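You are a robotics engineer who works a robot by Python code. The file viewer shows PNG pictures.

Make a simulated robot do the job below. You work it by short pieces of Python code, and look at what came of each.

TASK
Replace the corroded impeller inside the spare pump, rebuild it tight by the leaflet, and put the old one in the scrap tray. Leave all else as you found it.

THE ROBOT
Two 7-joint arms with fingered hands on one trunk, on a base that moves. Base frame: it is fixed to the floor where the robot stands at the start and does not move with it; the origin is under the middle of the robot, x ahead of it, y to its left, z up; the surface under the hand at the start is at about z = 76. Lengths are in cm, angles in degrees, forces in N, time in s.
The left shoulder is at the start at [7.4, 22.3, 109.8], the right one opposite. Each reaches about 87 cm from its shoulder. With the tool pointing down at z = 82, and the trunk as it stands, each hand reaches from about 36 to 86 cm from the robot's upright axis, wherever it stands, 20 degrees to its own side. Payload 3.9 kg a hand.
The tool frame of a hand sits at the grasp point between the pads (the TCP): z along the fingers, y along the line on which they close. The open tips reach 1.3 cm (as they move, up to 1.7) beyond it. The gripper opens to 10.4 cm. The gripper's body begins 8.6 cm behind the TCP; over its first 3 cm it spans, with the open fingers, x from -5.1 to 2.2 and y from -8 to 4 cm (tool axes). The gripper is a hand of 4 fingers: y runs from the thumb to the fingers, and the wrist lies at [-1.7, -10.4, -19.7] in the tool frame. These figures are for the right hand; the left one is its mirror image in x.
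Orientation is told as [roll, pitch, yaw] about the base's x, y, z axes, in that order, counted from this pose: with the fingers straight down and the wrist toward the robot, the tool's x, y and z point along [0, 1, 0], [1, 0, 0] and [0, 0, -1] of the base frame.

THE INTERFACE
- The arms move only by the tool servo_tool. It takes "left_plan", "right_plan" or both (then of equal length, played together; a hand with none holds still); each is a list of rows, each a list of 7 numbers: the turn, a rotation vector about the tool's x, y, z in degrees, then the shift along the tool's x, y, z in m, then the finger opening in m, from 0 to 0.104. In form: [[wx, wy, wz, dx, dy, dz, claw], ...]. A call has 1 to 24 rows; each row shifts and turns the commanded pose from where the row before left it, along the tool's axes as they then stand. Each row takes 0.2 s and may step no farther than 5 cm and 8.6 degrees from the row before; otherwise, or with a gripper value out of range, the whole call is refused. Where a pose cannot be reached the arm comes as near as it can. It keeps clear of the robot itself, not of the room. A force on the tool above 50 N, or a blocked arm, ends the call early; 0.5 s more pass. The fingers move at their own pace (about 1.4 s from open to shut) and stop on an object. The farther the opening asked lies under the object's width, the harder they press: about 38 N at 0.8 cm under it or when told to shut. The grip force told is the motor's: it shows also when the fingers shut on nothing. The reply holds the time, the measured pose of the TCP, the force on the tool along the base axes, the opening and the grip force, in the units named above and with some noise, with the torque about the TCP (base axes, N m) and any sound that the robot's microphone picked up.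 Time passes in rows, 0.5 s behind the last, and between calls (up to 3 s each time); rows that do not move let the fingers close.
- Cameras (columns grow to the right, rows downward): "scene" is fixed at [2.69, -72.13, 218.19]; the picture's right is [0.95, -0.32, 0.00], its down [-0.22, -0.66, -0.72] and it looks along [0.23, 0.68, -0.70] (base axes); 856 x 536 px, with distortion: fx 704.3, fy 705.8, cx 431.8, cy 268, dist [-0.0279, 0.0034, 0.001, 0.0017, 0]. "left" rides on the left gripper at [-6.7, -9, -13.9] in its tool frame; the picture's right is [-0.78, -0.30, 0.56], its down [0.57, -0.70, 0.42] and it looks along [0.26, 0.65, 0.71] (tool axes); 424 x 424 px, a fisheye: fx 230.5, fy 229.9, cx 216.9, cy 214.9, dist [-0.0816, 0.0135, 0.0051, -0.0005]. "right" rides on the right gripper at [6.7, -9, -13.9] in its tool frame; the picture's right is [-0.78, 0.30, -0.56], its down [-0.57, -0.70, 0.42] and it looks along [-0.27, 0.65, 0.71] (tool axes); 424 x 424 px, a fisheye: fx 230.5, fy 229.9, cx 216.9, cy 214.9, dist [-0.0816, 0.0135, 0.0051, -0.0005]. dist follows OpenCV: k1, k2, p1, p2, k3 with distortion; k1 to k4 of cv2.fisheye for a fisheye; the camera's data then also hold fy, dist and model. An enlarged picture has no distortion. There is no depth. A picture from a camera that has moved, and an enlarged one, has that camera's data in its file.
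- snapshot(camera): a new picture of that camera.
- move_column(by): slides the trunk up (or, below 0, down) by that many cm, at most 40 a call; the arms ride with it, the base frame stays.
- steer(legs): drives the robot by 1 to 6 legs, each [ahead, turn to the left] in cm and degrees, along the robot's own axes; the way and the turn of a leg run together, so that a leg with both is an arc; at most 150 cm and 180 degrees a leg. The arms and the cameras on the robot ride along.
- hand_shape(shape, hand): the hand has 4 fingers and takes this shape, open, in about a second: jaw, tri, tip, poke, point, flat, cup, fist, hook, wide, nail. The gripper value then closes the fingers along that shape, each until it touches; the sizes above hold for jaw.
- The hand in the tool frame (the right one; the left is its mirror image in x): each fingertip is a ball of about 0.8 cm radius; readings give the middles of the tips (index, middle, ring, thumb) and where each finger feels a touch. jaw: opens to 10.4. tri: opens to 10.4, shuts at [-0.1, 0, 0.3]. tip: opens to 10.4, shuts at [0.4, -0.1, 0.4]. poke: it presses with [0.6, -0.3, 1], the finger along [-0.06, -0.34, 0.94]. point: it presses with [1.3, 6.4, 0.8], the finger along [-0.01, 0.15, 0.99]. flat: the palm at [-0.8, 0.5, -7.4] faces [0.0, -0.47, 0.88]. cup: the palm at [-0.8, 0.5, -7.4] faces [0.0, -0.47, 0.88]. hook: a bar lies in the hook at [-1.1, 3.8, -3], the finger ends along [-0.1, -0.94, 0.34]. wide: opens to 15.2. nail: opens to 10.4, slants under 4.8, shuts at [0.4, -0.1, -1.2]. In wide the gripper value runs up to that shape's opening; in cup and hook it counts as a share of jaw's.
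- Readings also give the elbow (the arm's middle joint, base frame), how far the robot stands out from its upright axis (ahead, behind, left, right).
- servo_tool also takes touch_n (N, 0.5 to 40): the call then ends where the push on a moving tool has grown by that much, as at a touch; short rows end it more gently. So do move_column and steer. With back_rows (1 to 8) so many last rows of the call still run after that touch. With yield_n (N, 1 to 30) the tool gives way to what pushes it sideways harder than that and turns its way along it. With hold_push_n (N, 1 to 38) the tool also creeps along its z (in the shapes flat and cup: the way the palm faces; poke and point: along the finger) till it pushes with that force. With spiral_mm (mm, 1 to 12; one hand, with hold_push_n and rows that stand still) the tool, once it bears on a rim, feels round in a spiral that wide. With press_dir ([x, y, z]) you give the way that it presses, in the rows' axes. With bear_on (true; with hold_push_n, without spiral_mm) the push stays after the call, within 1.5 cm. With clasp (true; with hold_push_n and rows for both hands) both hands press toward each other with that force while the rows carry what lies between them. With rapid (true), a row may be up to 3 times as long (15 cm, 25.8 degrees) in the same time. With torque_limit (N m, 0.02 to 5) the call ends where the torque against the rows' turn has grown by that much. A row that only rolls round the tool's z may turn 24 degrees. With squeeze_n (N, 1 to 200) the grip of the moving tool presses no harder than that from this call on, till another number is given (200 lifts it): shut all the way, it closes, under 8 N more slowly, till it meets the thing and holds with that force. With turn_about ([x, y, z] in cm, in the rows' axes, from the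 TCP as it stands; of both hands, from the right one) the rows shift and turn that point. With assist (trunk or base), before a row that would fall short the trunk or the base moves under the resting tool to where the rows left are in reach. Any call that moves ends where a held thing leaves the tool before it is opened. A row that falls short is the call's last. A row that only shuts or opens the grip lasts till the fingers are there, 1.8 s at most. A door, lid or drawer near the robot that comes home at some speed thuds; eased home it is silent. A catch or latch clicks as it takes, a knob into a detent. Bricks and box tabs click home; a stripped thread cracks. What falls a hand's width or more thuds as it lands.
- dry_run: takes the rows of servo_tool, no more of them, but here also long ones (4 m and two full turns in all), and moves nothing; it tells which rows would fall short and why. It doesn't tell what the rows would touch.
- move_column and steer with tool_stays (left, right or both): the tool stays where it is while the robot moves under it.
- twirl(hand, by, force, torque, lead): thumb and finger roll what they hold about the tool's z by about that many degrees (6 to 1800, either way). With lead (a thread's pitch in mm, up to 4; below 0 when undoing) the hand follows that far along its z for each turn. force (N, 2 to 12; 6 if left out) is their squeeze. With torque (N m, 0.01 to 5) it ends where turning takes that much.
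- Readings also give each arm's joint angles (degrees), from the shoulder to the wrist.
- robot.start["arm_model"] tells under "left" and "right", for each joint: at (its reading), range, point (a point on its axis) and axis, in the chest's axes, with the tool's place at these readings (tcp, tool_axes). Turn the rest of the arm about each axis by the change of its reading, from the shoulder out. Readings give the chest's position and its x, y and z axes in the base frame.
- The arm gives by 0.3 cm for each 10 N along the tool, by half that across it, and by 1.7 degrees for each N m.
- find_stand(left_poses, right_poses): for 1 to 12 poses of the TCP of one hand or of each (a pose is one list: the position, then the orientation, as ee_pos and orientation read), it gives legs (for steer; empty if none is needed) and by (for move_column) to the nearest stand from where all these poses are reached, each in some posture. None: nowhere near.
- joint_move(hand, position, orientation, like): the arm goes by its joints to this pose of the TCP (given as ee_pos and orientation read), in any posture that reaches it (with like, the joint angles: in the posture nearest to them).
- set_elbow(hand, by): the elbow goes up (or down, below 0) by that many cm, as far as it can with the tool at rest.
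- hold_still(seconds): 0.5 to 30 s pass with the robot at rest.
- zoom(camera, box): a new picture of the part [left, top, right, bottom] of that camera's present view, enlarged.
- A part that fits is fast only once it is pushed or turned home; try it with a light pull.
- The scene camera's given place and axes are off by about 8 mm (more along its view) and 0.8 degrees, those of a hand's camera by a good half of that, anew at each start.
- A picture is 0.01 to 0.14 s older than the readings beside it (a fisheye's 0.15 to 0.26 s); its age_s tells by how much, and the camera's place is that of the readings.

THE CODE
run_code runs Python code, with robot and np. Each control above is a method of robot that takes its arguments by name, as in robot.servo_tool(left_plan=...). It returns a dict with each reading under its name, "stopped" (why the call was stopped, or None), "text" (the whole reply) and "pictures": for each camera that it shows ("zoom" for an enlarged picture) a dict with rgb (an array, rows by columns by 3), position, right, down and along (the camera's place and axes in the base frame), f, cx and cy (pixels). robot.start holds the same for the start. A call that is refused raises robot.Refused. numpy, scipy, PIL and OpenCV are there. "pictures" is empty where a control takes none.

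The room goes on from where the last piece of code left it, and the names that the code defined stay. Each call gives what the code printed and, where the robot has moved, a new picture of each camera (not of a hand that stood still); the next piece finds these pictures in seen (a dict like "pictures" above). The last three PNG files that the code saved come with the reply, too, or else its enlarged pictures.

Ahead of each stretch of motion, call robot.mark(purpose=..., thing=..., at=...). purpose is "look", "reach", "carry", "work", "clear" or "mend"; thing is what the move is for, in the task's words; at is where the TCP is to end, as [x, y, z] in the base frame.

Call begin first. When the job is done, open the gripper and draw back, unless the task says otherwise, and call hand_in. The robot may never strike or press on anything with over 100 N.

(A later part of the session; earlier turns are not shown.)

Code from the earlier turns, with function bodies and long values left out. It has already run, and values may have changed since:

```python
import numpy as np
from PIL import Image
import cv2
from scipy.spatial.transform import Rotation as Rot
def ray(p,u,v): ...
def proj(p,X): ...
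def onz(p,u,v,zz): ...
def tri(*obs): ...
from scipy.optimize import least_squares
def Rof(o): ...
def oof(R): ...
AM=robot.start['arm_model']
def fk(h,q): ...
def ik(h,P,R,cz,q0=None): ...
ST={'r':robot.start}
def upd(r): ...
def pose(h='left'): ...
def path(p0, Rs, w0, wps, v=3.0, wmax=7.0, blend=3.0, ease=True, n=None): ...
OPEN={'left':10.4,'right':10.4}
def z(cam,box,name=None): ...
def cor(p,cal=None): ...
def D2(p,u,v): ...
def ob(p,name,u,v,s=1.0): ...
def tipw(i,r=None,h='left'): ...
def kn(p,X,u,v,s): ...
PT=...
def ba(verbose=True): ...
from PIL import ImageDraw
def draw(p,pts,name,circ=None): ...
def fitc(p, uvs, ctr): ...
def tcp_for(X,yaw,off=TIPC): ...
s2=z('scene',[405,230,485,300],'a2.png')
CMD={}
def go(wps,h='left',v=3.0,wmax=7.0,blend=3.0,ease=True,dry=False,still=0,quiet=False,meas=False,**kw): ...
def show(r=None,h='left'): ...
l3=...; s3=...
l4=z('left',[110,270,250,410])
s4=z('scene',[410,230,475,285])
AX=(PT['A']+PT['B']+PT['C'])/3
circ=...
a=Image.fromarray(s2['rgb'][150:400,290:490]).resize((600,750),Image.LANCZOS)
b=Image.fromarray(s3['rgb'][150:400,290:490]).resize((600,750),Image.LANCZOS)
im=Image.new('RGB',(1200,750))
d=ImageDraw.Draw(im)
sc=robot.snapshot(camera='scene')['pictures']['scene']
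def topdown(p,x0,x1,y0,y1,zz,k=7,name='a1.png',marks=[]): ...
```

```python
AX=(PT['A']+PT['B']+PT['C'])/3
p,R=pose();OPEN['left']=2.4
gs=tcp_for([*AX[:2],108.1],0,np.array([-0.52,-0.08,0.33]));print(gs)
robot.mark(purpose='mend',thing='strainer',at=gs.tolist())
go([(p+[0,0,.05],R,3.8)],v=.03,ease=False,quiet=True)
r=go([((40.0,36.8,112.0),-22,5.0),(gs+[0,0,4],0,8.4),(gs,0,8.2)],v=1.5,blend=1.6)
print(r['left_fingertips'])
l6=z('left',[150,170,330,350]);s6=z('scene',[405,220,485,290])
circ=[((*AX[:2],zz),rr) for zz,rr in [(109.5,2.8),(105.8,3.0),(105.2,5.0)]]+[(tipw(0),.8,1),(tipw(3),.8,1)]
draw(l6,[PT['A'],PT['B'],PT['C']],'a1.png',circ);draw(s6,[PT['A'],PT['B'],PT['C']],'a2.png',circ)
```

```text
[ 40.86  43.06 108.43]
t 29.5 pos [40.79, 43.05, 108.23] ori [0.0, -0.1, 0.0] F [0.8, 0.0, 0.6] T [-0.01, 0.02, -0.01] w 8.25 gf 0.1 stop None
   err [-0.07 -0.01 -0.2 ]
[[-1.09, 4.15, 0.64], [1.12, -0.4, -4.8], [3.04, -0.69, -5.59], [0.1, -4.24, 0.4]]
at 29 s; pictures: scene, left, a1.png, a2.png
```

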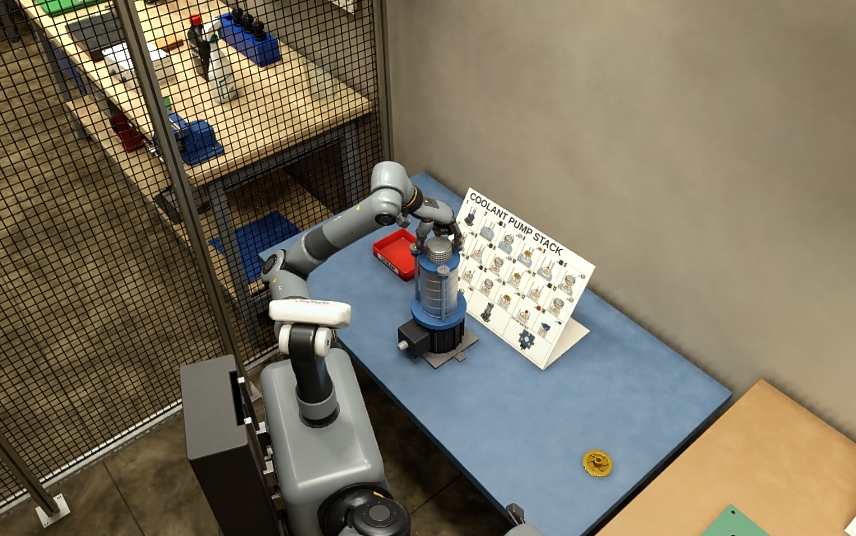

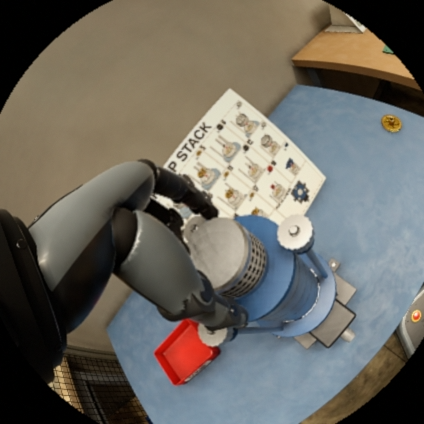

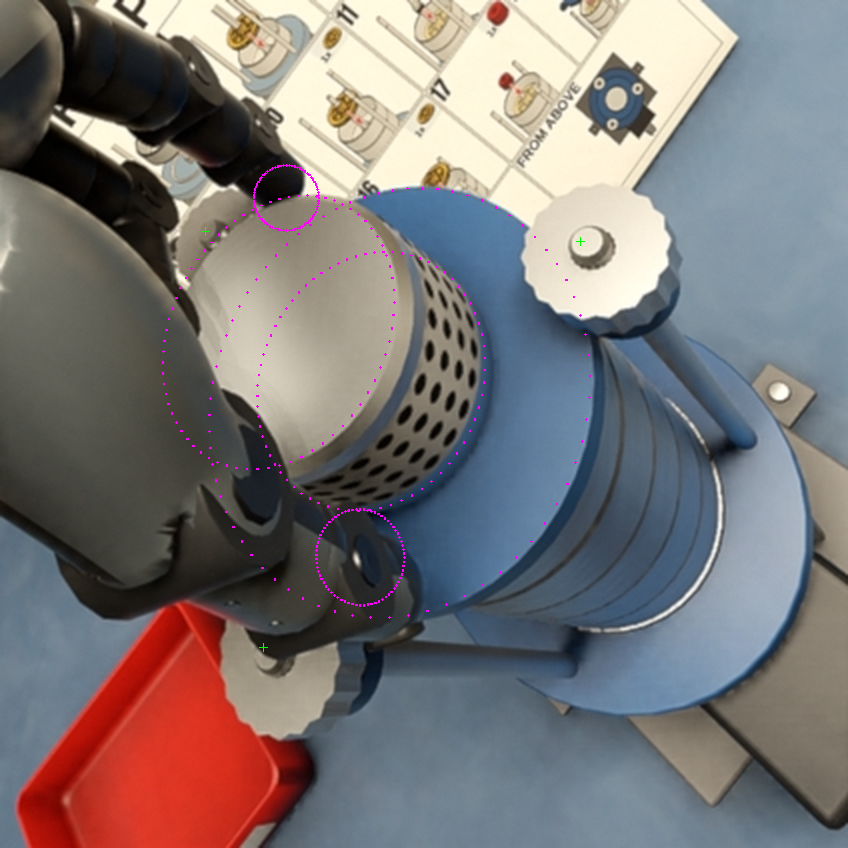

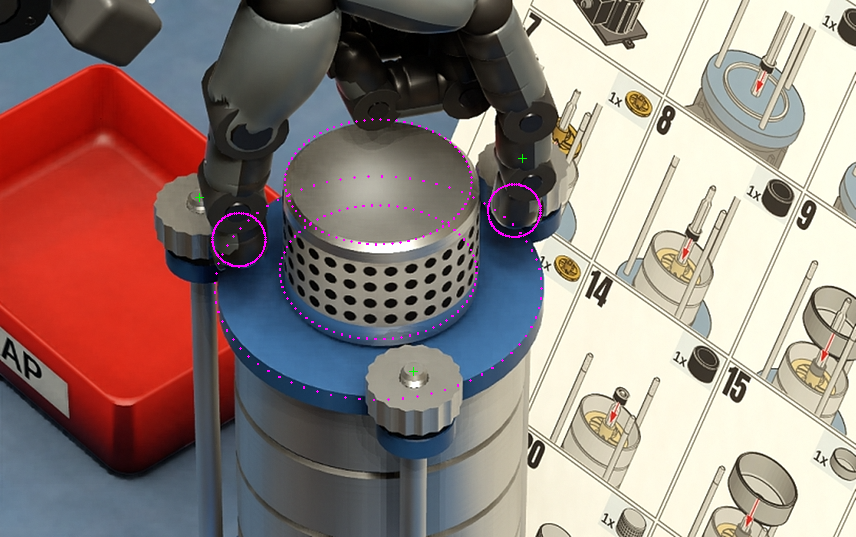

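```python
ob(l6,'C',588,243);ob(l6,'bolt',779,392)
_path=path
def path(p0,Rs,w0,wps,v=3.0,wmax=7.0,blend=3.0,ease=True,n=None):
    # as before, but the opening steps to each leg's value instead of creeping
    rows=_path(p0,Rs,w0,wps,v,wmax,blend,ease,n)
    idx=_path(p0,Rs,0,[(p,o,100.*(i+1)) for i,(p,o,w) in enumerate(wps)],v,wmax,blend,ease,n)
    W=[];w=w0
    for _,_,x in wps: w=w if x is None else x;W.append(w)
    for r,k in zip(rows,idx): r[6]=W[min(len(W)-1,max(0,int(np.ceil(k[6]-1e-6))-1))]/100
    return rows
def grip(w,h='left',quiet=False,**kw):
    r=upd(robot.servo_tool(**{h+'_plan':[[0]*6+[w/100]]},**kw));OPEN[h]=w
    if not quiet: show(r,h);print('   tips',r[h+'_fingertips'])
    return r
robot.mark(purpose='carry',thing='strainer',at=[72,17.5,78.7])
r=grip(0,squeeze_n=12)
REC={'str_pump':pose()}
p,R=CMD['left']
r=go([(p+[0,0,5],R,None)],v=1.2)
l7=z('left',[150,170,330,350],'a1.png');s7=z('scene',[400,205,490,290],'a2.png')
```

```text
t 31.4 pos [40.78, 43.06, 108.25] ori [0.0, -0.1, 0.0] F [-0.4, -0.3, -0.5] T [-0.03, 0.0, 0.02] w 6.15 gf 10.6 stop None
   > left_touch: [[-0.89, 2.9, 0.38], -, -, -]
   tips [[-0.97, 3.65, 0.38], [1.13, -0.39, -4.56], [3.05, -0.7, -5.42], [-0.01, -3.78, 0.32]]
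t 33.2 pos [40.87, 43.1, 113.32] ori [0.0, -0.1, 0.0] F [-0.2, 0.1, -1.4] T [-0.02, -0.02, 0.0] w 5.41 gf 12.7 stop None
   > left_touch: [[-0.88, 2.85, 0.36], -, -, [0.05, -2.91, 0.29]]
   err [ 0.01  0.04 -0.11]
at 33 s; pictures: scene, left, a1.png, a2.png
```

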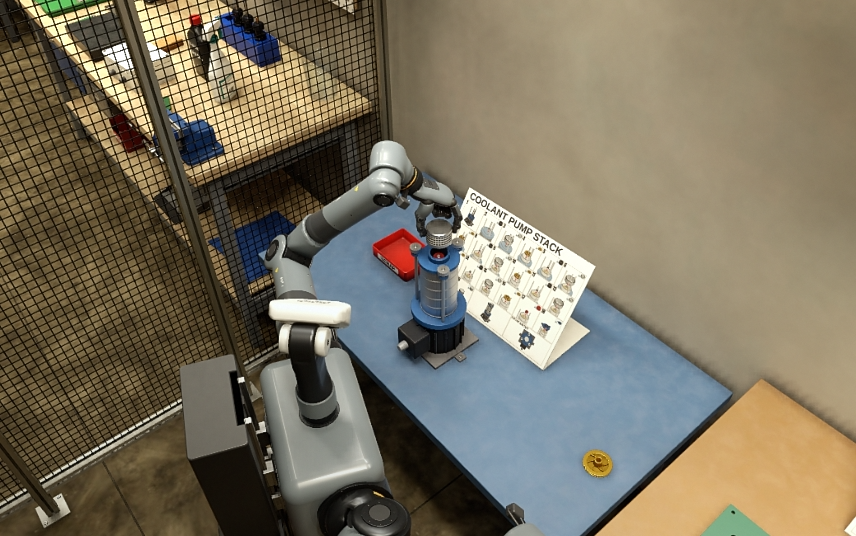

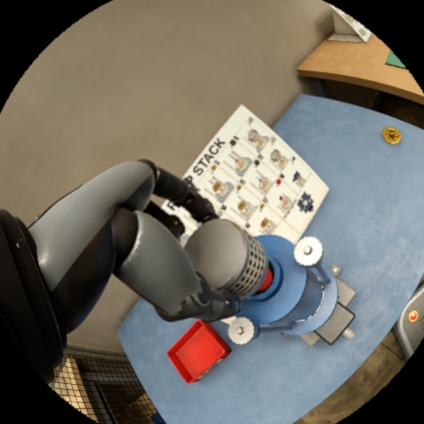

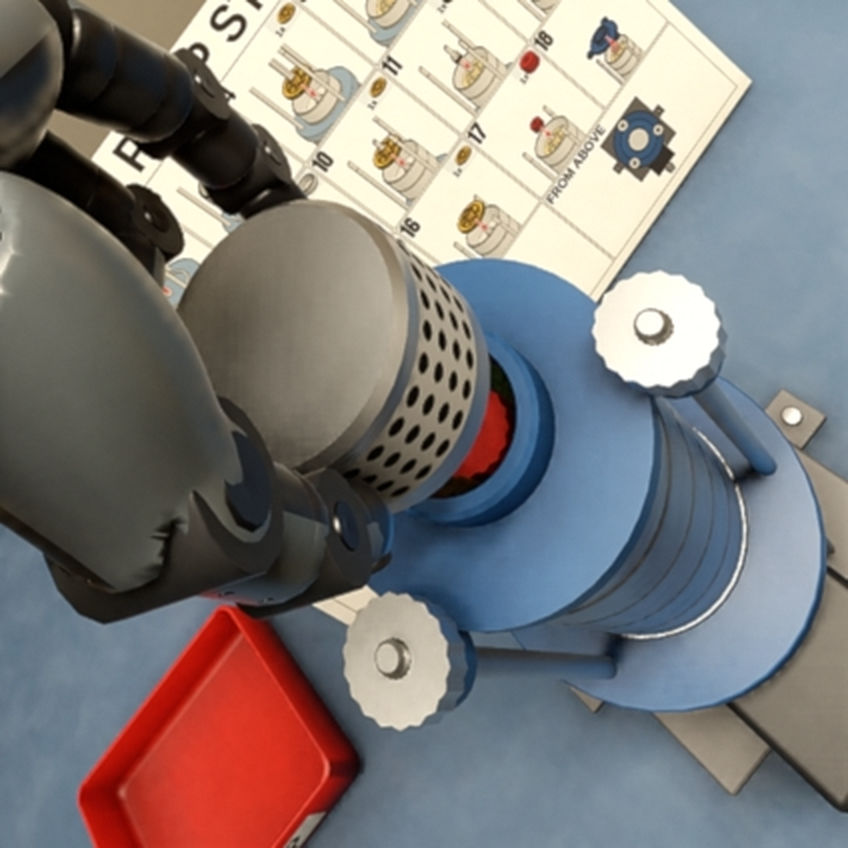

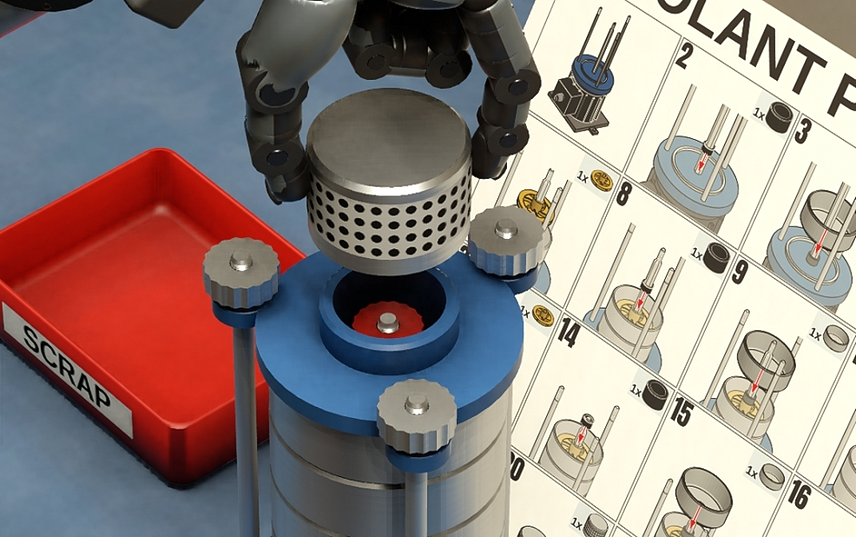

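```python
ob(l7,'C',649,322);ob(l7,'A',388,657);ob(l7,'bolt',792,416)
ob(s7,'A',240,258);ob(s7,'B',504,226);ob(s7,'C',416,401)
robot.mark(purpose='carry',thing='strainer',at=[71.5,17,78.7])
wp=[((52,27,112),0,None),((69,17,92),0,None),((71.5,17,84),0,None),((71.5,17,79.9),0,None)]
go(wp,v=3.5,blend=6,dry=True)
go(wp,v=3.5,blend=6)
r=go([((71.5,17,77.8),0,None)],v=.25,ease=False,touch_n=2.5)
print(r['left_joint angles'],r['left_elbow'],r['chest position'])
l8=z('left',[150,170,330,350],'a1.png')
```

```text
20 every row is in reach
left fingertips at the last pose, as now bent (base frame): [[75.0, 16.1, 79.4], [71.3, 18.2, 85.5], [71.1, 20.1, 86.2], [68.0, 17.1, 79.5]]
t 36.5 pos [64.54, 19.92, 97.28] ori [-0.1, 0.0, 0.0] F [0.3, -0.1, -0.1] T [-0.03, 0.01, 0.0] w 5.36 gf 12.0 stop None
   > left_touch: [[-0.96, 2.93, 0.42], -, -, [0.1, -2.95, 0.27]]
   > left hand out of reach, approached as far as the arm can: row 14 (row 14: joint 1, 2 at its end (1 is at the shoulder); short by 3.4 cm and 0.0 degrees)
   err [-6.96  2.92 17.38]
t 38.4 pos [64.29, 19.82, 95.9] ori [-0.1, 0.0, 0.0] F [-0.5, -0.5, -0.6] T [0.0, 0.0, 0.02] w 5.42 gf 12.1 stop None
   > left_touch: [[-0.94, 2.92, 0.4], -, -, [-0.07, -3.04, 0.28]]
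   > left hand out of reach, approached as far as the arm can: row 7 (row 7: joint 1, 2 at its end (1 is at the shoulder); short by 0.4 cm and 0.0 degrees)
   err [-7.21  2.82 18.1 ]
[-66.9, 146.7, 65.2, 102.5, 79.4, -45.9, 64.9] [24.46, 39.78, 123.64] [0.16, -0.03, 109.89]
at 38 s; pictures: scene, left, a1.png
```

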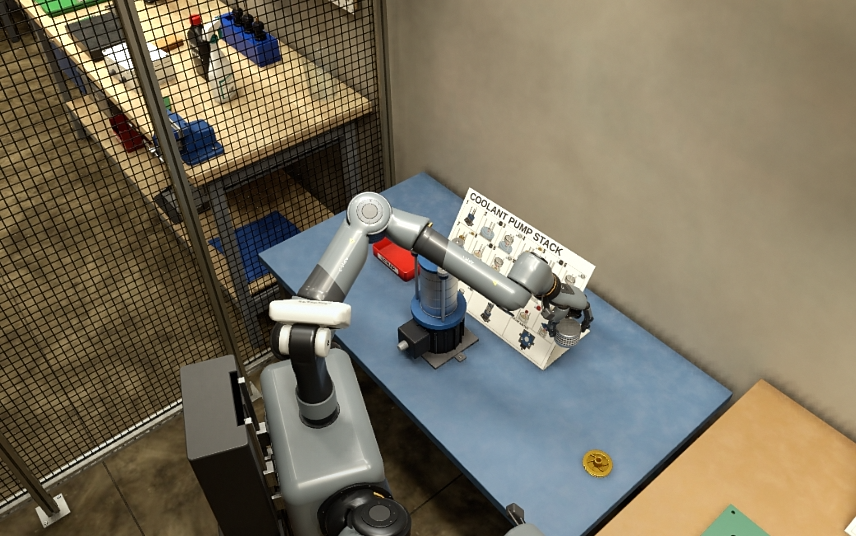

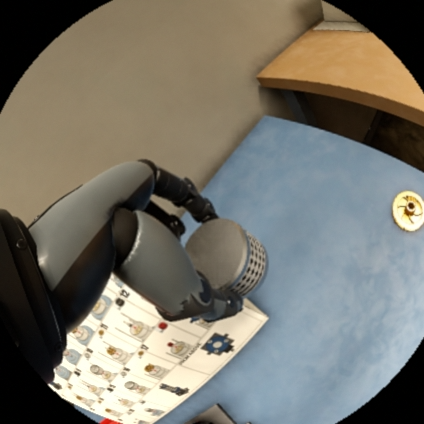

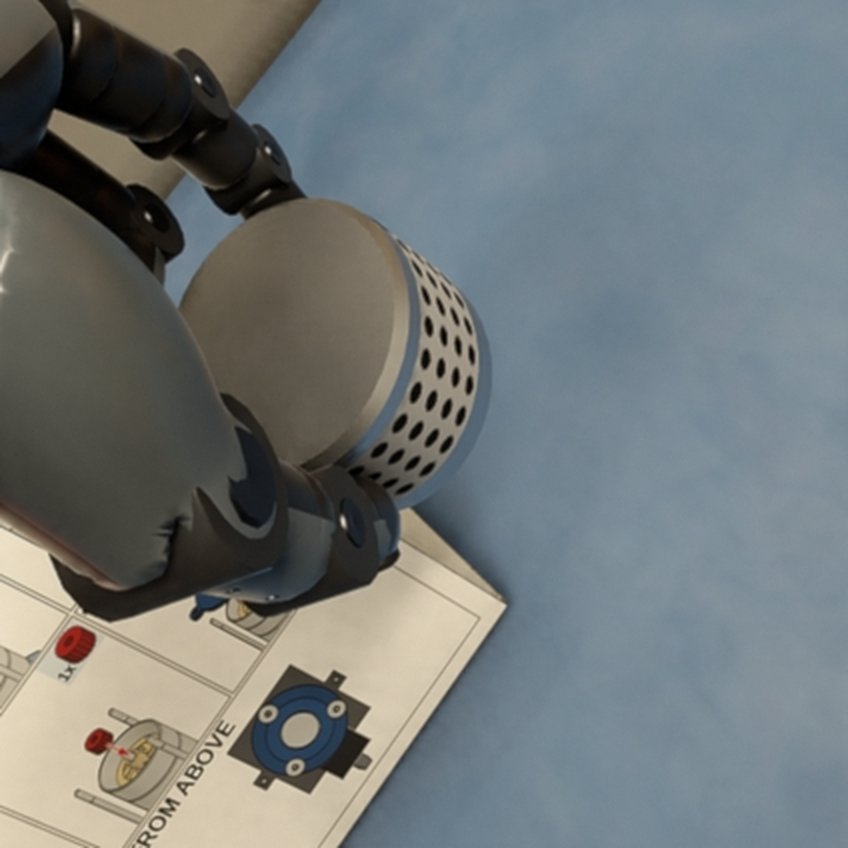

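```python
def ik3(P,R,cz,q3,q0,h='left'):
    idx=[0,1,3,4,5,6]
    def full(x):
        q=np.zeros(7);q[idx]=x;q[2]=q3;return q
    def f(x):
        p,r,_=fk(h,full(x));return np.r_[p+[0,0,cz]-P,Rot.from_matrix(r@R.T).as_rotvec()*30]
    s=least_squares(f,np.array(q0,float)[idx]);q=full(s.x);rg=np.array(AM[h]['range'])
    m=np.minimum(q-rg[:,0],rg[:,1]-q)
    return q,np.linalg.norm(s.fun),m.min(),int(m.argmin())+1,fk(h,q)[2]+[0,0,cz]
def clear(pts,top=107.1):
    c=99
    for a,b in ((pts[1],pts[3]),(pts[3],pts[5])):
        for s in np.linspace(0,1,25):
            x=a+(b-a)*s;dr=max(0,np.linalg.norm(x[:2]-AX[:2])-7.3);dz=max(0,x[2]-top);c=min(c,np.hypot(dr,dz))
    return c
qn=np.array(ST['r']['left_joint angles']);print(fk('left',qn)[0]+[0,0,109.89],fk('left',qn)[2]+[0,0,109.89])
tests=[((41,43,113),0),((41,43,99),0),((36.2,46.2,106.5),40),((46.2,44.7,106.5),-40),((40,37,106.5),0),((58,12,110),-10),((58,12,79),-10),((50,5,79),-10),((70,8,79),-10),((63,-4,79),-10),((28,58,79),40),((22,70,79),40),((39,73,83),20)]
for cz,q3 in ((110,47),(122,47),(122,20),(122,0),(130,0),(122,-25),(130,-25)):
    print('chest',cz,'q3',q3);q=np.array([-5,75,q3,128,92,-98,26.])
    qp=None
    for P,y in tests:
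        q,e,m,j,pts=ik3(np.array(P,float),Rof([0,0,y]),cz,q3,qp if qp is not None else q)
        if qp is None: qp=q
        print('  ',P,y,q.round(0),round(e,1),'margin',round(m),j,'el',pts[3].round(0),'clear',round(clear(pts),1))
```

```text
51. 127.] clear 19.3
   (40, 37, 106.5) 0 [-45.  73.  47. 147.  68. -68.  36.] 0.0 margin -3 4 el [ -3.  50. 119.] clear 19.6
   (58, 12, 110) -10 [-42. 153.  47. 116.  88. -36.  69.] 0.0 margin -6 2 el [ 22.  36. 142.] clear 29.7
   (58, 12, 79) -10 [-92. 171.  47.  90.  18. -26. 122.] 0.0 margin -26 1 el [ 32.  33. 124.] clear 11.9
   (50, 5, 79) -10 [-89. 176.  47. 104.  17. -41. 129.] 0.0 margin -29 2 el [ 33.  30. 125.] clear 16.0
   (70, 8, 79) -10 [-96. 194.  47.  54.  68. -15.  82.] 0.0 margin -47 2 el [ 34.  22. 119.] clear 17.0
   (63, -4, 79) -10 [-89. 201.  47.  67.  52. -26. 108.] 0.0 margin -54 2 el [ 34.  18. 121.] clear 22.8
   (28, 58, 79) 40 [-14.  -3.  47. 116.  14. -68.  -9.] 0.0 margin 20 2 el [ 1. 23. 93.] clear 16.7
   (22, 70, 79) 40 [-27.  22.  47.  98.  39. -58.  -7.] 0.0 margin 39 1 el [-5. 35. 98.] clear 27.9
   (39, 73, 83) 20 [  4.  36.  47.  73.  39. -69. -29.] 0.0 margin 46 6 el [ 11.  41. 100.] clear 17.7
chest 122 q3 20
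   (41, 43, 113) 0 [  17.   38.   20.  136.   38. -122.   15.] 7.1 margin -7 6 el [ 18.  40. 102.] clear 11.2
   (41, 43, 99) 0 [-19.  44.  20. 137.  43. -82.  16.] 3.1 margin 7 4 el [  1.  43. 103.] clear 9.9
   (36.2, 46.2, 106.5) 40 [  -3.   28.   20.  145.    9. -117.   34.] 3.6 margin -2 6 el [ 8. 37. 97.] clear 14.9
   (46.2, 44.7, 106.5) -40 [ -8.  85.  20. 106. 107. -73. -29.] 2.9 margin 38 4 el [  8.  51. 120.] clear 18.0
   (40, 37, 106.5) 0 [   4.   23.   20.  147.   30. -116.    9.] 2.2 margin -3 4 el [12. 34. 96.] clear 13.6
   (58, 12, 110) -10 [-20. 181.  20. 120. 115.  -7.  64.] 1.2 margin -34 2 el [ 18.  22. 149.] clear 29.7
   (58, 12, 79) -10 [ 17. -38.  20.  91. -25. -60. -25.] 0.0 margin -15 2 el [ 15.   5. 100.] clear 20.7
   (50, 5, 79) -10 [  1. -67.  20. 100. -41. -46. -38.] 0.0 margin -44 2 el [ 10.  -4. 110.] clear 26.8
   (70, 8, 79) -10 [ 40. -20.  20.  56. -22. -52.  -4.] 0.0 margin 3 2 el [ 26.  11. 102.] clear 24.1
   (63, -4, 79) -10 [ 32. -40.  20.  61. -44. -49.   4.] 0.0 margin -17 2 el [ 19.   3. 103.] clear 33.3
   (28, 58, 79) 40 [-44.  33.  20. 116.  22. -48.  35.] 0.0 margin 22 1 el [-12.  37. 104.] clear 16.7
   (22, 70, 79) 40 [-57.  58.  20.  98.  47. -24.  35.] 0.0 margin 9 1 el [-11.  45. 115.] clear 28.2
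   (39, 73, 83) 20 [-17.  59.  20.  76.  68. -48. -10.] 0.0 margin 49 1 el [  3.  48. 108.] clear 21.9
chest 122 q3 0
   (41, 43, 113) 0 [  9. 200.   0. 150. 180.   0.  10.] 14.9 margin -53 2 el [  6.  12. 149.] clear 24.3
   (41, 43, 99) 0 [-36. 151.   0. 118. 202.  10. -56.] 9.7 margin -38 5 el [ 20.  38. 142.] clear 4.8
   (36.2, 46.2, 106.5) 40 [ -8. 220.   0. 158. 180.  13.  55.] 10.3 margin -73 2 el [ 13.   4. 144.] clear 20.5
   (46.2, 44.7, 106.5) -40 [-15. 125.   0.  96. 156. -51. -56.] 3.7 margin 8 5 el [ 12.  46. 138.] clear 19.2
   (40, 37, 106.5) 0 [ -1. 192.   0. 149. 181.   8.   4.] 8.7 margin -45 2 el [ 11.  17. 150.] clear 19.9
   (58, 12, 110) -10 [-16. 207.   0. 118.  83.  25. 110.] 0.0 margin -60 2 el [ 17.  10. 146.] clear 30.6
   (58, 12, 79) -10 [-66. 231.   0.  92. 161.  26.  53.] 0.0 margin -84 2 el [ 28.   4. 125.] clear 20.7
   (50, 5, 79) -10 [-49. 267.   0. 106. 165.  35.  86.] 0.0 margin -120 2 el [ 15.  -5. 119.] clear 26.8
   (70, 8, 79) -10 [-85. 217.   0.  55. 110.   8.  89.] 0.0 margin -70 2 el [ 32.  12. 120.] clear 23.8
   (63, -4, 79) -10 [-72. 239.   0.  64. 149.   3.  72.] 0.0 margin -92 2 el [ 27.   2. 121.] clear 34.5
   (28, 58, 79) 40 [-68. 126.   0. 110. 174.  29. -23.] 1.0 margin -10 5 el [ 15.  48. 132.] clear 16.4
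   (22, 70, 79) 40 [-81. 118.   0.  95. 134.  23.  10.] 0.3 margin -15 1 el [ 11.  50. 130.] clear 25.9
   (39, 73, 83) 20 [-24.  80.   0.  76.  90. -29.  -5.] 0.0 margin 42 1 el [  4.  51. 117.] clear 22.5
chest 130 q3 0
   (41, 43, 113) 0 [-12. 194.   0. 146. 186.  16.  -0.] 12.9 margin -47 2 el [ 16.  16. 157.] clear 23.6
   (41, 43, 99) 0 [-41. 139.   0. 116. 199.   9. -65.] 4.0 margin -35 5 el [ 18.  43. 147.] clear 8.8
   (36.2, 46.2, 106.5) 40 [-30. 215.   0. 150. 194.  27.  45.] 9.0 margin -68 2 el [ 22.   7. 149.] clear 20.6
   (46.2, 44.7, 106.5) -40 [-27. 127.   0.  99. 167. -38. -69.] 1.6 margin -3 5 el [ 13.  46. 145.] clear 18.8
   (40, 37, 106.5) 0 [-23. 175.   0. 139. 190.  19. -20.] 6.3 margin -28 2 el [ 19.  26. 156.] clear 18.0
   (58, 12, 110) -10 [-26. 223.   0. 118. 114.  31.  92.] 0.0 margin -76 2 el [ 20.   4. 148.] clear 30.6
   (58, 12, 79) -10 [-83. 228.   0.  74. 174.  21.  34.] 0.0 margin -81 2 el [ 30.   8. 128.] clear 20.7
   (50, 5, 79) -10 [-72. 250.   0.  87. 188.  25.  44.] 0.0 margin -103 2 el [ 22.  -1. 127.] clear 26.8
   (70, 8, 79) -10 [-108.  213.    0.   28.   69.    7.  123.] 1.1 margin -66 2 el [ 31.  17. 119.] clear 20.5
   (63, -4, 79) -10 [-96. 225.   0.  42.  45.  -1. 157.] 0.0 margin -78 2 el [ 30.  11. 123.] clear 29.5
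   (28, 58, 79) 40 [-103.  168.    0.   97.  164.   48.   31.] 0.0 margin -37 1 el [ 29.  38. 129.] clear 11.6
   (22, 70, 79) 40 [-122.  158.    0.   76.  145.   48.   47.] 0.0 margin -56 1 el [ 23.  43. 124.] clear 17.6
   (39, 73, 83) 20 [-127.  159.    0.   45.  115.   43.   69.] 0.0 margin -61 1 el [ 22.  43. 123.] clear 14.9
chest 122 q3 -25
   (41, 43, 113) 0 [  7. 170. -25. 126. 182. -24. -27.] 3.2 margin -23 2 el [  7.  28. 150.] clear 25.7
   (41, 43, 99) 0 [ -8. 153. -25. 127. 193.  -3. -51.] 0.7 margin -29 5 el [ 12.  37. 147.] clear 11.8
   (36.2, 46.2, 106.5) 40 [ -9. 189. -25. 141. 181.   1.  17.] 1.6 margin -42 2 el [ 14.  19. 150.] clear 19.4
   (46.2, 44.7, 106.5) -40 [  8. 132. -25. 107. 163. -44. -62.] 0.0 margin 1 5 el [  8.  45. 141.] clear 19.3
   (40, 37, 106.5) 0 [  5. 172. -25. 135. 207. -13. -51.] 0.0 margin -43 5 el [  8.  28. 151.] clear 19.6
   (58, 12, 110) -10 [  43.   36.  -25.  119.   37. -102.   41.] 0.0 margin 13 6 el [ 29.  35. 108.] clear 6.1
   (58, 12, 79) -10 [  19.   31.  -25.   91.  204.   60. -159.] 0.0 margin -40 5 el [20. 35. 99.] clear 10.8
   (50, 5, 79) -10 [   7.   19.  -25.  106.  187.   69. -158.] 0.0 margin -23 5 el [13. 30. 95.] clear 19.5
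   (70, 8, 79) -10 [  42.   18.  -25.   55.  206.   51. -167.] 0.0 margin -42 5 el [ 30.  27. 103.] clear 11.4
   (63, -4, 79) -10 [  34.    5.  -25.   68.  185.   61. -156.] 0.0 margin -21 5 el [ 26.  21. 100.] clear 18.3
   (28, 58, 79) 40 [-37. 117. -25. 112. 182.  25. -40.] 0.0 margin -18 5 el [ 10.  49. 132.] clear 16.8
   (22, 70, 79) 40 [-51. 113. -25.  97. 137.  19.   1.] 0.0 margin 15 1 el [  8.  50. 130.] clear 26.8
   (39, 73, 83) 20 [-18.  86. -25.  58. -29.  24. 124.] 0.0 margin 48 7 el [  5.  51. 119.] clear 22.2
chest 130 q3 -25
   (41, 43, 113) 0 [ -3. 163. -25. 127. 193. -12. -43.] 2.0 margin -29 5 el [ 11.  32. 157.] clear 25.5
   (41, 43, 99) 0 [ -21.  136.  -25.  115.  253.   -4. -126.] 0.2 margin -89 5 el [ 14.  44. 148.] clear 12.0
   (36.2, 46.2, 106.5) 40 [-17. 170. -25. 134. 215.  11. -29.] 0.0 margin -51 5 el [ 16.  29. 157.] clear 20.1
   (46.2, 44.7, 106.5) -40 [  3. 121. -25. 109. 151. -36. -59.] 0.0 margin 13 5 el [  9.  48. 144.] clear 19.3
   (40, 37, 106.5) 0 [ -8. 157. -25. 130. 240.  -4. -95.] 0.0 margin -76 5 el [ 12.  35. 156.] clear 19.6
   (58, 12, 110) -10 [  42.   48.  -25.  105.  226.   84. -149.] 0.0 margin -62 5 el [ 27.  40. 118.] clear 12.8
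   (58, 12, 79) -10 [  17.   24.  -25.   79.  200.   49. -164.] 0.0 margin -36 5 el [ 19.  33. 105.] clear 12.5
   (50, 5, 79) -10 [   4.   15.  -25.   94.  183.   56. -160.] 0.0 margin -19 5 el [ 12.  28. 102.] clear 21.0
   (70, 8, 79) -10 [  45.   12.  -25.   34.  207.   36. -173.] 0.0 margin -43 5 el [ 30.  24. 112.] clear 14.4
   (63, -4, 79) -10 [  35.    1.  -25.   52.  183.   48. -155.] 0.0 margin -19 5 el [ 26.  20. 108.] clear 19.9
   (28, 58, 79) 40 [ -41.   82.  -25.   95.  337.  -22. -228.] 0.0 margin -173 5 el [ -1.  50. 127.] clear 16.7
   (22, 70, 79) 40 [-134.  181.  -25.   72.  523.   59. -289.] 0.0 margin -359 5 el [ 24.  36. 116.] clear 13.3
   (39, 73, 83) 20 [ -6.  77. -25.  63. 104. -21. -17.] 0.0 margin 60 5 el [  8.  50. 122.] clear 21.6
at 38 s; pictures: none, as the robot has not moved
```

```python
def sim(wps,cz=109.9,q3=None,every=2):
    q=np.array(ST['r']['left_joint angles']);q3=q[2] if q3 is None else q3
    p,R=pose();rows=path(p,R,0,wps,v=4,blend=6)
    for i,w in enumerate(rows):
        p=p+R@np.array(w[3:6])*100;R=R@Rot.from_rotvec(np.radians(w[:3])).as_matrix()
        q,e,m,j,pts=ik3(p,R,cz,q3,q)
        if i%every==0 or i==len(rows)-1: print(p.round(0),q.round(0),round(e,1),'m',round(m),j,'el',pts[3].round(0),'cl',round(clear(pts),1))
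sim([((52,27,113),0,None),((41,43,114),10,None),((30,66,110),30,None),((28,72,85),35,None),((28,72,79),35,None)])
for q3 in (47,65):
  for cz in (110,118):
    print(q3,cz)
    for P,y in [((28,58,78),40),((28,58,78),20),((20,62,78),45),((27,68,78),35),((17,72,78),50),((24,80,78),45),((14,82,78),55),((38,73,83),20)]:
        q,e,m,j,pts=ik3(np.array(P,float),Rof([0,0,y]),cz,q3,[-20,40,q3,110,40,-70,10])
        print('  ',P,y,q.round(0),round(e,1),'m',round(m),j,'el',pts[3].round(0),'cl',round(clear(pts),1))
sL=z('scene',[250,170,440,350],'a1.png')
lfull=dict(robot.start['pictures']['left']);lfull['cam']='left'
topdown(lfull,0,70,30,110,76,k=10,name='a2.png')
```

```text
[64. 20. 97.] [-66. 145.  65. 104.  80. -47.  64.] 0.0 m 0 1 el [ 24.  40. 124.] cl 13.8
[ 60.  22. 102.] [-58. 136.  65. 111.  85. -53.  59.] 0.0 m 8 1 el [ 20.  43. 125.] cl 16.5
[ 56.  25. 108.] [-47. 126.  65. 117.  93. -62.  53.] 0.0 m 19 1 el [ 15.  45. 125.] cl 20.1
[ 51.  29. 112.] [-38. 116.  65. 120.  97. -71.  47.] 0.0 m 24 4 el [ 11.  48. 123.] cl 22.2
[ 47.  35. 113.] [-33. 103.  65. 124.  95. -81.  44.] 0.0 m 20 4 el [  7.  50. 119.] cl 22.1
[ 42.  41. 114.] [-27.  90.  65. 126.  92. -92.  38.] 0.0 m 18 4 el [  5.  51. 113.] cl 22.3
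[ 38.  48. 113.] [ -22.   80.   65.  124.   86. -101.   32.] 0.0 m 14 6 el [  3.  51. 108.] cl 22.6
[ 35.  55. 112.] [ -17.   71.   65.  120.   77. -108.   24.] 0.0 m 7 6 el [  3.  50. 104.] cl 23.3
[ 32.  62. 110.] [  -9.   66.   65.  113.   65. -113.   14.] 0.0 m 2 6 el [  5.  50. 101.] cl 24.0
[ 30.  67. 106.] [  -8.   59.   65.  109.   55. -111.    6.] 0.0 m 4 6 el [ 5. 48. 97.] cl 24.2
[29. 69. 98.] [-40.  58.  65. 111.  68. -83.  13.] 0.0 m 26 1 el [ -6.  47. 101.] cl 25.8
[28. 71. 91.] [-85.  71.  65. 109.  85. -41.  21.] 0.0 m -19 1 el [-10.  46. 117.] cl 25.2
[28. 72. 83.] [-114.   86.   65.  102.   87.  -12.   32.] 0.0 m -48 1 el [ -3.  48. 123.] cl 26.1
[28. 72. 79.] [-125.   94.   65.   98.   76.   -1.   46.] 0.6 m -59 1 el [  1.  48. 123.] cl 26.2
47 110
   (28, 58, 78) 40 [-17.   7.  47. 129.  19. -84.   0.] 0.0 m 15 4 el [-0. 28. 82.] cl 16.7
   (28, 58, 78) 20 [-27.  18.  47. 126.  43. -80. -11.] 0.0 m 18 4 el [-5. 32. 86.] cl 19.5
   (20, 62, 78) 45 [-43.  18.  47. 129.  37. -69.  14.] 0.0 m 15 4 el [-13.  31.  90.] cl 24.9
   (27, 68, 78) 35 [-31.  33.  47. 111.  45. -69.   3.] 0.0 m 33 4 el [-6. 39. 90.] cl 24.0
   (17, 72, 78) 50 [-55.  39.  47. 110.  51. -53.  22.] 0.0 m 11 1 el [-15.  39.  99.] cl 31.7
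   (24, 80, 78) 45 [-30.  49.  47.  85.  53. -60.   4.] 0.0 m 36 1 el [-4. 45. 95.] cl 31.2
   (14, 82, 78) 55 [-127.   98.   47.   83.   81.   12.   61.] 0.0 m -61 1 el [  2.  49. 122.] cl 32.2
   (38, 73, 83) 20 [ -3.  45.  47.  86.  47. -81. -18.] 0.0 m 34 6 el [ 8. 44. 91.] cl 20.3
47 118
   (28, 58, 78) 40 [-15.  -1.  47. 120.  15. -73.  -7.] 0.0 m 22 2 el [ 1. 24. 90.] cl 16.7
   (28, 58, 78) 20 [-21.   7.  47. 118.  35. -75. -23.] 0.0 m 26 4 el [-2. 28. 91.] cl 19.5
   (20, 62, 78) 45 [-32.   7.  47. 120.  28. -65.   1.] 0.0 m 24 4 el [-7. 27. 93.] cl 24.9
   (27, 68, 78) 35 [-21.  22.  47. 102.  36. -66.  -8.] 0.0 m 42 4 el [-2. 35. 93.] cl 23.7
   (17, 72, 78) 50 [-37.  26.  47. 102.  40. -56.   7.] 0.0 m 29 1 el [-10.  35.  98.] cl 31.6
   (24, 80, 78) 45 [-19.  40.  47.  76.  45. -57.  -6.] 0.0 m 47 1 el [-0. 42. 98.] cl 29.4
   (14, 82, 78) 55 [-35.  42.  47.  77.  52. -49.   3.] 0.0 m 31 1 el [ -7.  42. 102.] cl 34.5
   (38, 73, 83) 20 [ -0.  38.  47.  79.  42. -74. -25.] 0.0 m 41 6 el [ 9. 42. 97.] cl 19.1
65 110
   (28, 58, 78) 40 [  9.  -5.  65. 127.   5. -92. -23.] 0.0 m 17 4 el [13. 22. 82.] cl 16.1
   (28, 58, 78) 20 [  3.   2.  65. 124.  24. -99. -35.] 0.0 m 16 6 el [10. 26. 81.] cl 18.5
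   (20, 62, 78) 45 [-11.   2.  65. 127.  22. -89. -13.] 0.0 m 17 4 el [ 2. 26. 82.] cl 24.7
   (27, 68, 78) 35 [ -0.  16.  65. 108.  24. -89. -22.] 0.0 m 26 6 el [ 8. 33. 83.] cl 21.1
   (17, 72, 78) 50 [-20.  20.  65. 109.  33. -79.  -5.] 0.0 m 35 4 el [-3. 34. 85.] cl 30.4
   (24, 80, 78) 45 [ -4.  36.  65.  82.  30. -77. -16.] 0.0 m 38 6 el [ 6. 41. 88.] cl 25.5
   (14, 82, 78) 55 [-23.  37.  65.  84.  41. -70.  -6.] 0.0 m 43 1 el [-3. 41. 90.] cl 32.7
   (38, 73, 83) 20 [ 23.  33.  65.  82.  18. -93. -38.] 0.0 m 22 6 el [19. 40. 90.] cl 12.6
65 118
   (28, 58, 78) 40 [  5. -10.  65. 119.   7. -78. -26.] 0.0 m 13 2 el [11. 20. 89.] cl 16.3
   (28, 58, 78) 20 [  1.  -3.  65. 117.  23. -87. -41.] 0.0 m 20 2 el [ 9. 23. 89.] cl 18.6
   (20, 62, 78) 45 [-10.  -4.  65. 119.  20. -76. -19.] 0.0 m 19 2 el [ 3. 23. 89.] cl 24.4
   (27, 68, 78) 35 [ -0.  11.  65. 101.  22. -78. -27.] 0.0 m 34 2 el [ 8. 31. 90.] cl 20.8
   (17, 72, 78) 50 [-15.  14.  65. 100.  29. -71. -13.] 0.0 m 37 2 el [-0. 32. 91.] cl 29.3
   (24, 80, 78) 45 [ -2.  32.  65.  74.  28. -67. -22.] 0.0 m 48 6 el [ 7. 40. 95.] cl 24.5
   (14, 82, 78) 55 [-16.  33.  65.  75.  36. -63. -13.] 0.0 m 50 1 el [ 0. 40. 96.] cl 31.9
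   (38, 73, 83) 20 [ 19.  29.  65.  76.  20. -83. -41.] 0.0 m 32 6 el [18. 38. 96.] cl 13.5
at 38 s; pictures: a1.png, a2.png
```

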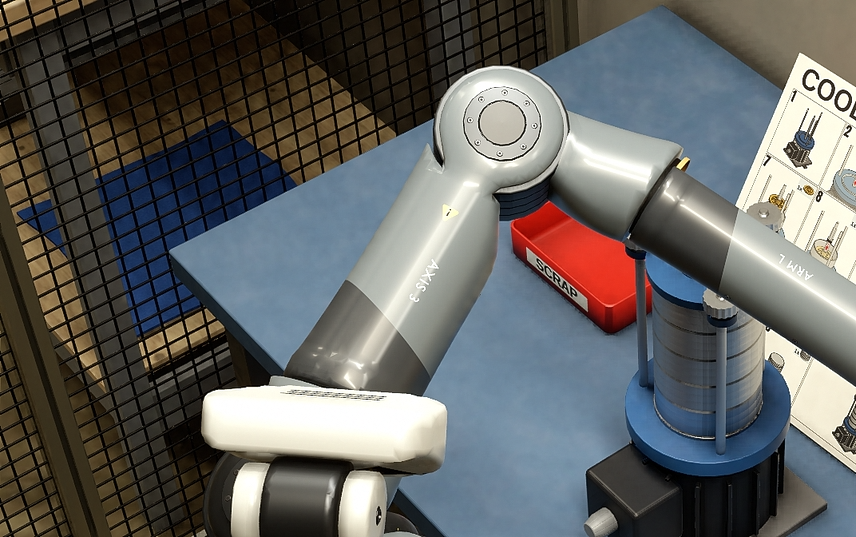

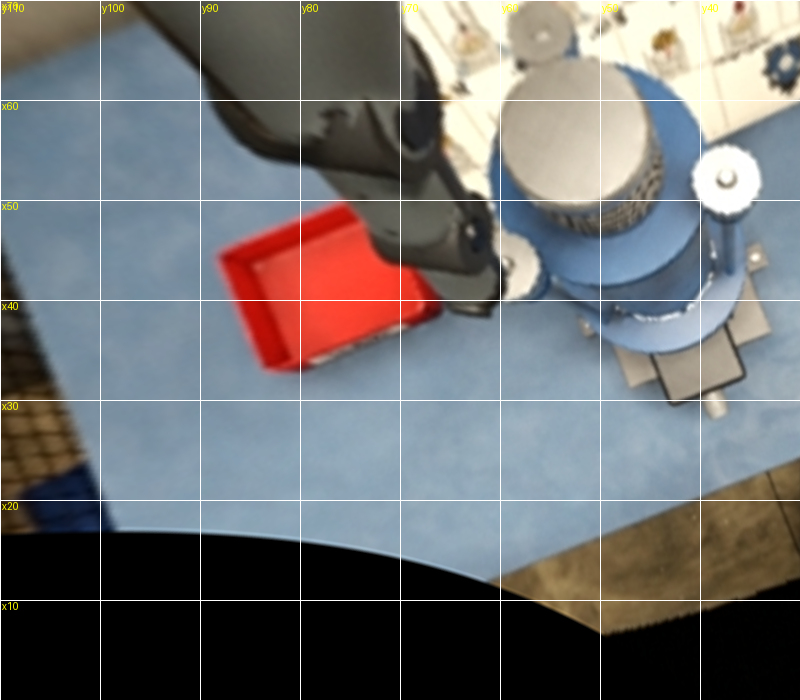

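```python
NV=np.array([np.cos(np.radians(21.7)),np.sin(np.radians(21.7))]);TV=np.array([-NV[1],NV[0]])
def nt(n,t,zz): return np.r_[n*NV+t*TV,zz]
def post(): r=ST['r'];print('   q',r['left_joint angles'],'el',r['left_elbow'],'chest',r['chest position'][2])
def bad(r): return bool(r['stopped']) or 'out of reach' in r['text']
CMD.pop('left',None)
robot.mark(purpose='carry',thing='strainer',at=nt(53,68,78.7).tolist())
r=go([((53,27,112),0,None),((41,45,113),8,None),((33,64,106),25,None)],v=3.5,blend=6);post()
```

```text
t 43.2 pos [32.81, 64.11, 105.9] ori [-0.1, -0.3, 25.1] F [0.1, 0.0, -0.5] T [0.0, 0.05, 0.0] w 5.4 gf 11.9 stop None
   > left_touch: [[-0.88, 2.89, 0.4], -, -, [-0.06, -3.07, 0.27]]
   err [-0.19  0.11 -0.1 ]
   q [-43.1, 69.3, 72.6, 111.7, 79.4, -86.8, 15.5] el [-4.52, 49.11, 105.96] chest 109.75
at 43 s; pictures: scene, left
```

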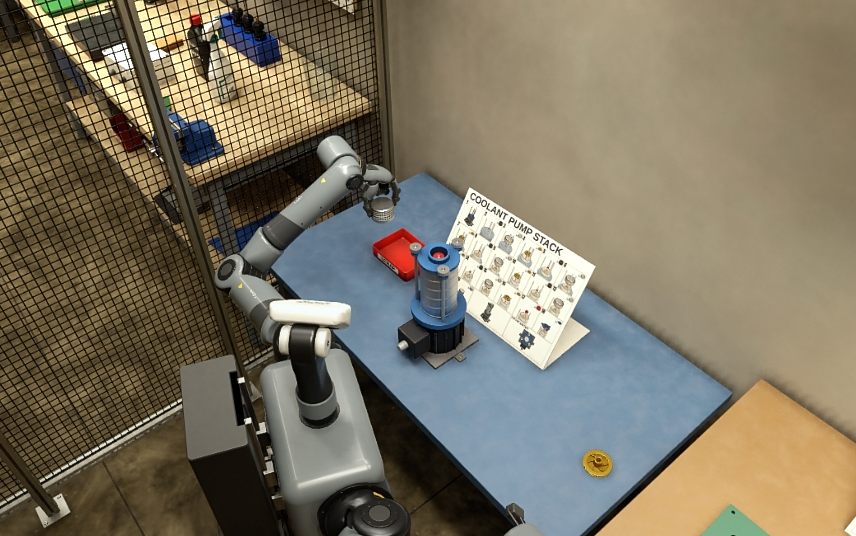

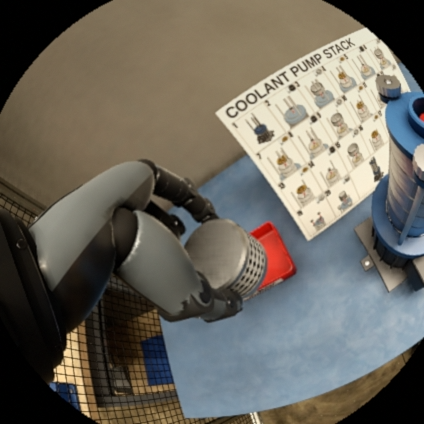

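```python
lf=z('left',[290,165,380,255],'a1.png')
lg=z('left',[215,75,375,235],'a2.png')
def jac(q,h='left'):
    p,R,_=fk(h,q);J=np.zeros((6,7))
    for i in range(7):
        d=q.copy();d[i]+=.01;p2,R2,_=fk(h,d);J[:3,i]=(p2-p)/.01;J[3:,i]=Rot.from_matrix(R2@R.T).as_rotvec()*30/.01
    return p,R,J
def simd(q,p,R,wps,cz=109.8,k=0.0,every=99,v=2.):
    q=np.array(q,float);rg=np.array(AM['left']['range']);mid=rg.mean(1);half=(rg[:,1]-rg[:,0])/2
    rows=path(p,R,0,wps,v=v,blend=6,ease=False);cm=99;mm=99
    for i,w in enumerate(rows):
        p=p+R@np.array(w[3:6])*100;R=R@Rot.from_rotvec(np.radians(w[:3])).as_matrix()
        for it in range(3):
            pp,RR,J=jac(q);e=np.r_[p-pp-[0,0,cz],Rot.from_matrix(R@RR.T).as_rotvec()*30]
            Jp=J.T@np.linalg.inv(J@J.T+1e-5*np.eye(6))
            q=q+Jp@e+(it==0)*(np.eye(7)-Jp@J)@(-k*(q-mid))
        pts=fk('left',q)[2]+[0,0,cz];m=np.minimum(q-rg[:,0],rg[:,1]-q);cm=min(cm,clear(pts));mm=min(mm,m.min())
        if i%every==every-1 or i==len(rows)-1: print(p.round(0),q.round(0),'m',round(m.min()),m.argmin()+1,'el',pts[3].round(0),'minclear',round(cm,1),'minmargin',round(mm))
    return q,p,R
for k in (0,.01,.03):
    print(k)
    simd([-66.9,146.7,65.2,102.5,79.4,-45.9,64.9],np.array([64.3,19.8,95.9]),Rof([0,0,0]),[((53,27,112),0,None),((41,45,113),8,None),((33,64,106),25,None)],k=k)
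    simd([10.3,76.2,46.6,123.1,88,-113,26.5],np.array([40,43.1,115.8]),Rof([0,0,0]),[((41.3,37.3,110.5),-9,None),((40,37,106.5),-37,None),((40,37,112),-22,None),((40.8,43,108),0,None),((40.8,43,113),0,None),((52,27,112),0,None),((64.5,20,97),0,None)],k=k)
    simd(ST['r']['left_joint angles'],*pose(),[(nt(53,68,88),40,None),(nt(53,68,79),40,None)],k=k,every=5)
```

```text
0
[ 33.  64. 106.] [-52.  71.  76. 112.  83. -82.  17.] m 14 1 el [ -6.  49. 109.] minclear 14.0 minmargin 1
[64. 20. 97.] [ 57.  62. -44. 109.  55. -80.  53.] m 35 6 el [ 28.  43. 107.] minclear 1.8 minmargin 4
[ 30.  71. 100.] [-44.  64.  67. 105.  74. -79.  10.] m 22 1 el [ -6.  48. 104.] minclear 26.0 minmargin 22
[27. 77. 93.] [-43.  63.  60.  94.  71. -71.   4.] m 23 1 el [ -6.  48. 103.] minclear 26.0 minmargin 22
[24. 82. 86.] [-38.  63.  52.  80.  70. -62.  -1.] m 28 1 el [ -4.  48. 102.] minclear 26.0 minmargin 22
[24. 83. 79.] [-34.  59.  44.  75.  68. -55.  -4.] m 32 1 el [-4. 47. 99.] minclear 26.0 minmargin 22
0.01
[ 33.  64. 106.] [-32.  67.  68. 112.  74. -94.  14.] m 21 6 el [ -2.  49. 103.] minclear 14.1 minmargin 1
[64. 20. 97.] [ 55.  61. -42. 109.  53. -82.  52.] m 33 6 el [ 28.  43. 106.] minclear 1.3 minmargin 3
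[ 30.  71. 100.] [-42.  63.  66. 105.  73. -81.   9.] m 24 1 el [ -5.  48. 103.] minclear 25.9 minmargin 23
[27. 77. 93.] [-38.  61.  60.  94.  68. -74.   3.] m 28 1 el [ -5.  48. 101.] minclear 25.9 minmargin 23
[24. 82. 86.] [-33.  60.  54.  80.  65. -66.  -3.] m 33 1 el [ -3.  48. 100.] minclear 25.9 minmargin 23
[24. 83. 79.] [-29.  55.  47.  75.  62. -59.  -7.] m 37 1 el [-2. 47. 97.] minclear 25.9 minmargin 23
0.03
[ 33.  64. 106.] [ -11.   61.   62.  112.   62. -107.    9.] m 8 6 el [ 4. 49. 98.] minclear 14.2 minmargin 2
[64. 20. 97.] [ 53.  58. -38. 108.  52. -84.  51.] m 31 6 el [ 28.  42. 104.] minclear 0.8 minmargin 3
[ 30.  71. 100.] [-37.  62.  65. 105.  70. -84.   8.] m 29 1 el [ -4.  48. 102.] minclear 25.9 minmargin 24
[27. 77. 93.] [-31.  58.  61.  93.  63. -80.   0.] m 35 6 el [-3. 47. 99.] minclear 25.9 minmargin 24
[24. 82. 86.] [-24.  56.  57.  80.  57. -73.  -7.] m 42 1 el [-1. 47. 97.] minclear 25.9 minmargin 24
[24. 83. 79.] [-21.  51.  52.  74.  54. -66. -11.] m 45 1 el [-0. 46. 94.] minclear 25.9 minmargin 24
at 43 s; pictures: a1.png, a2.png
```

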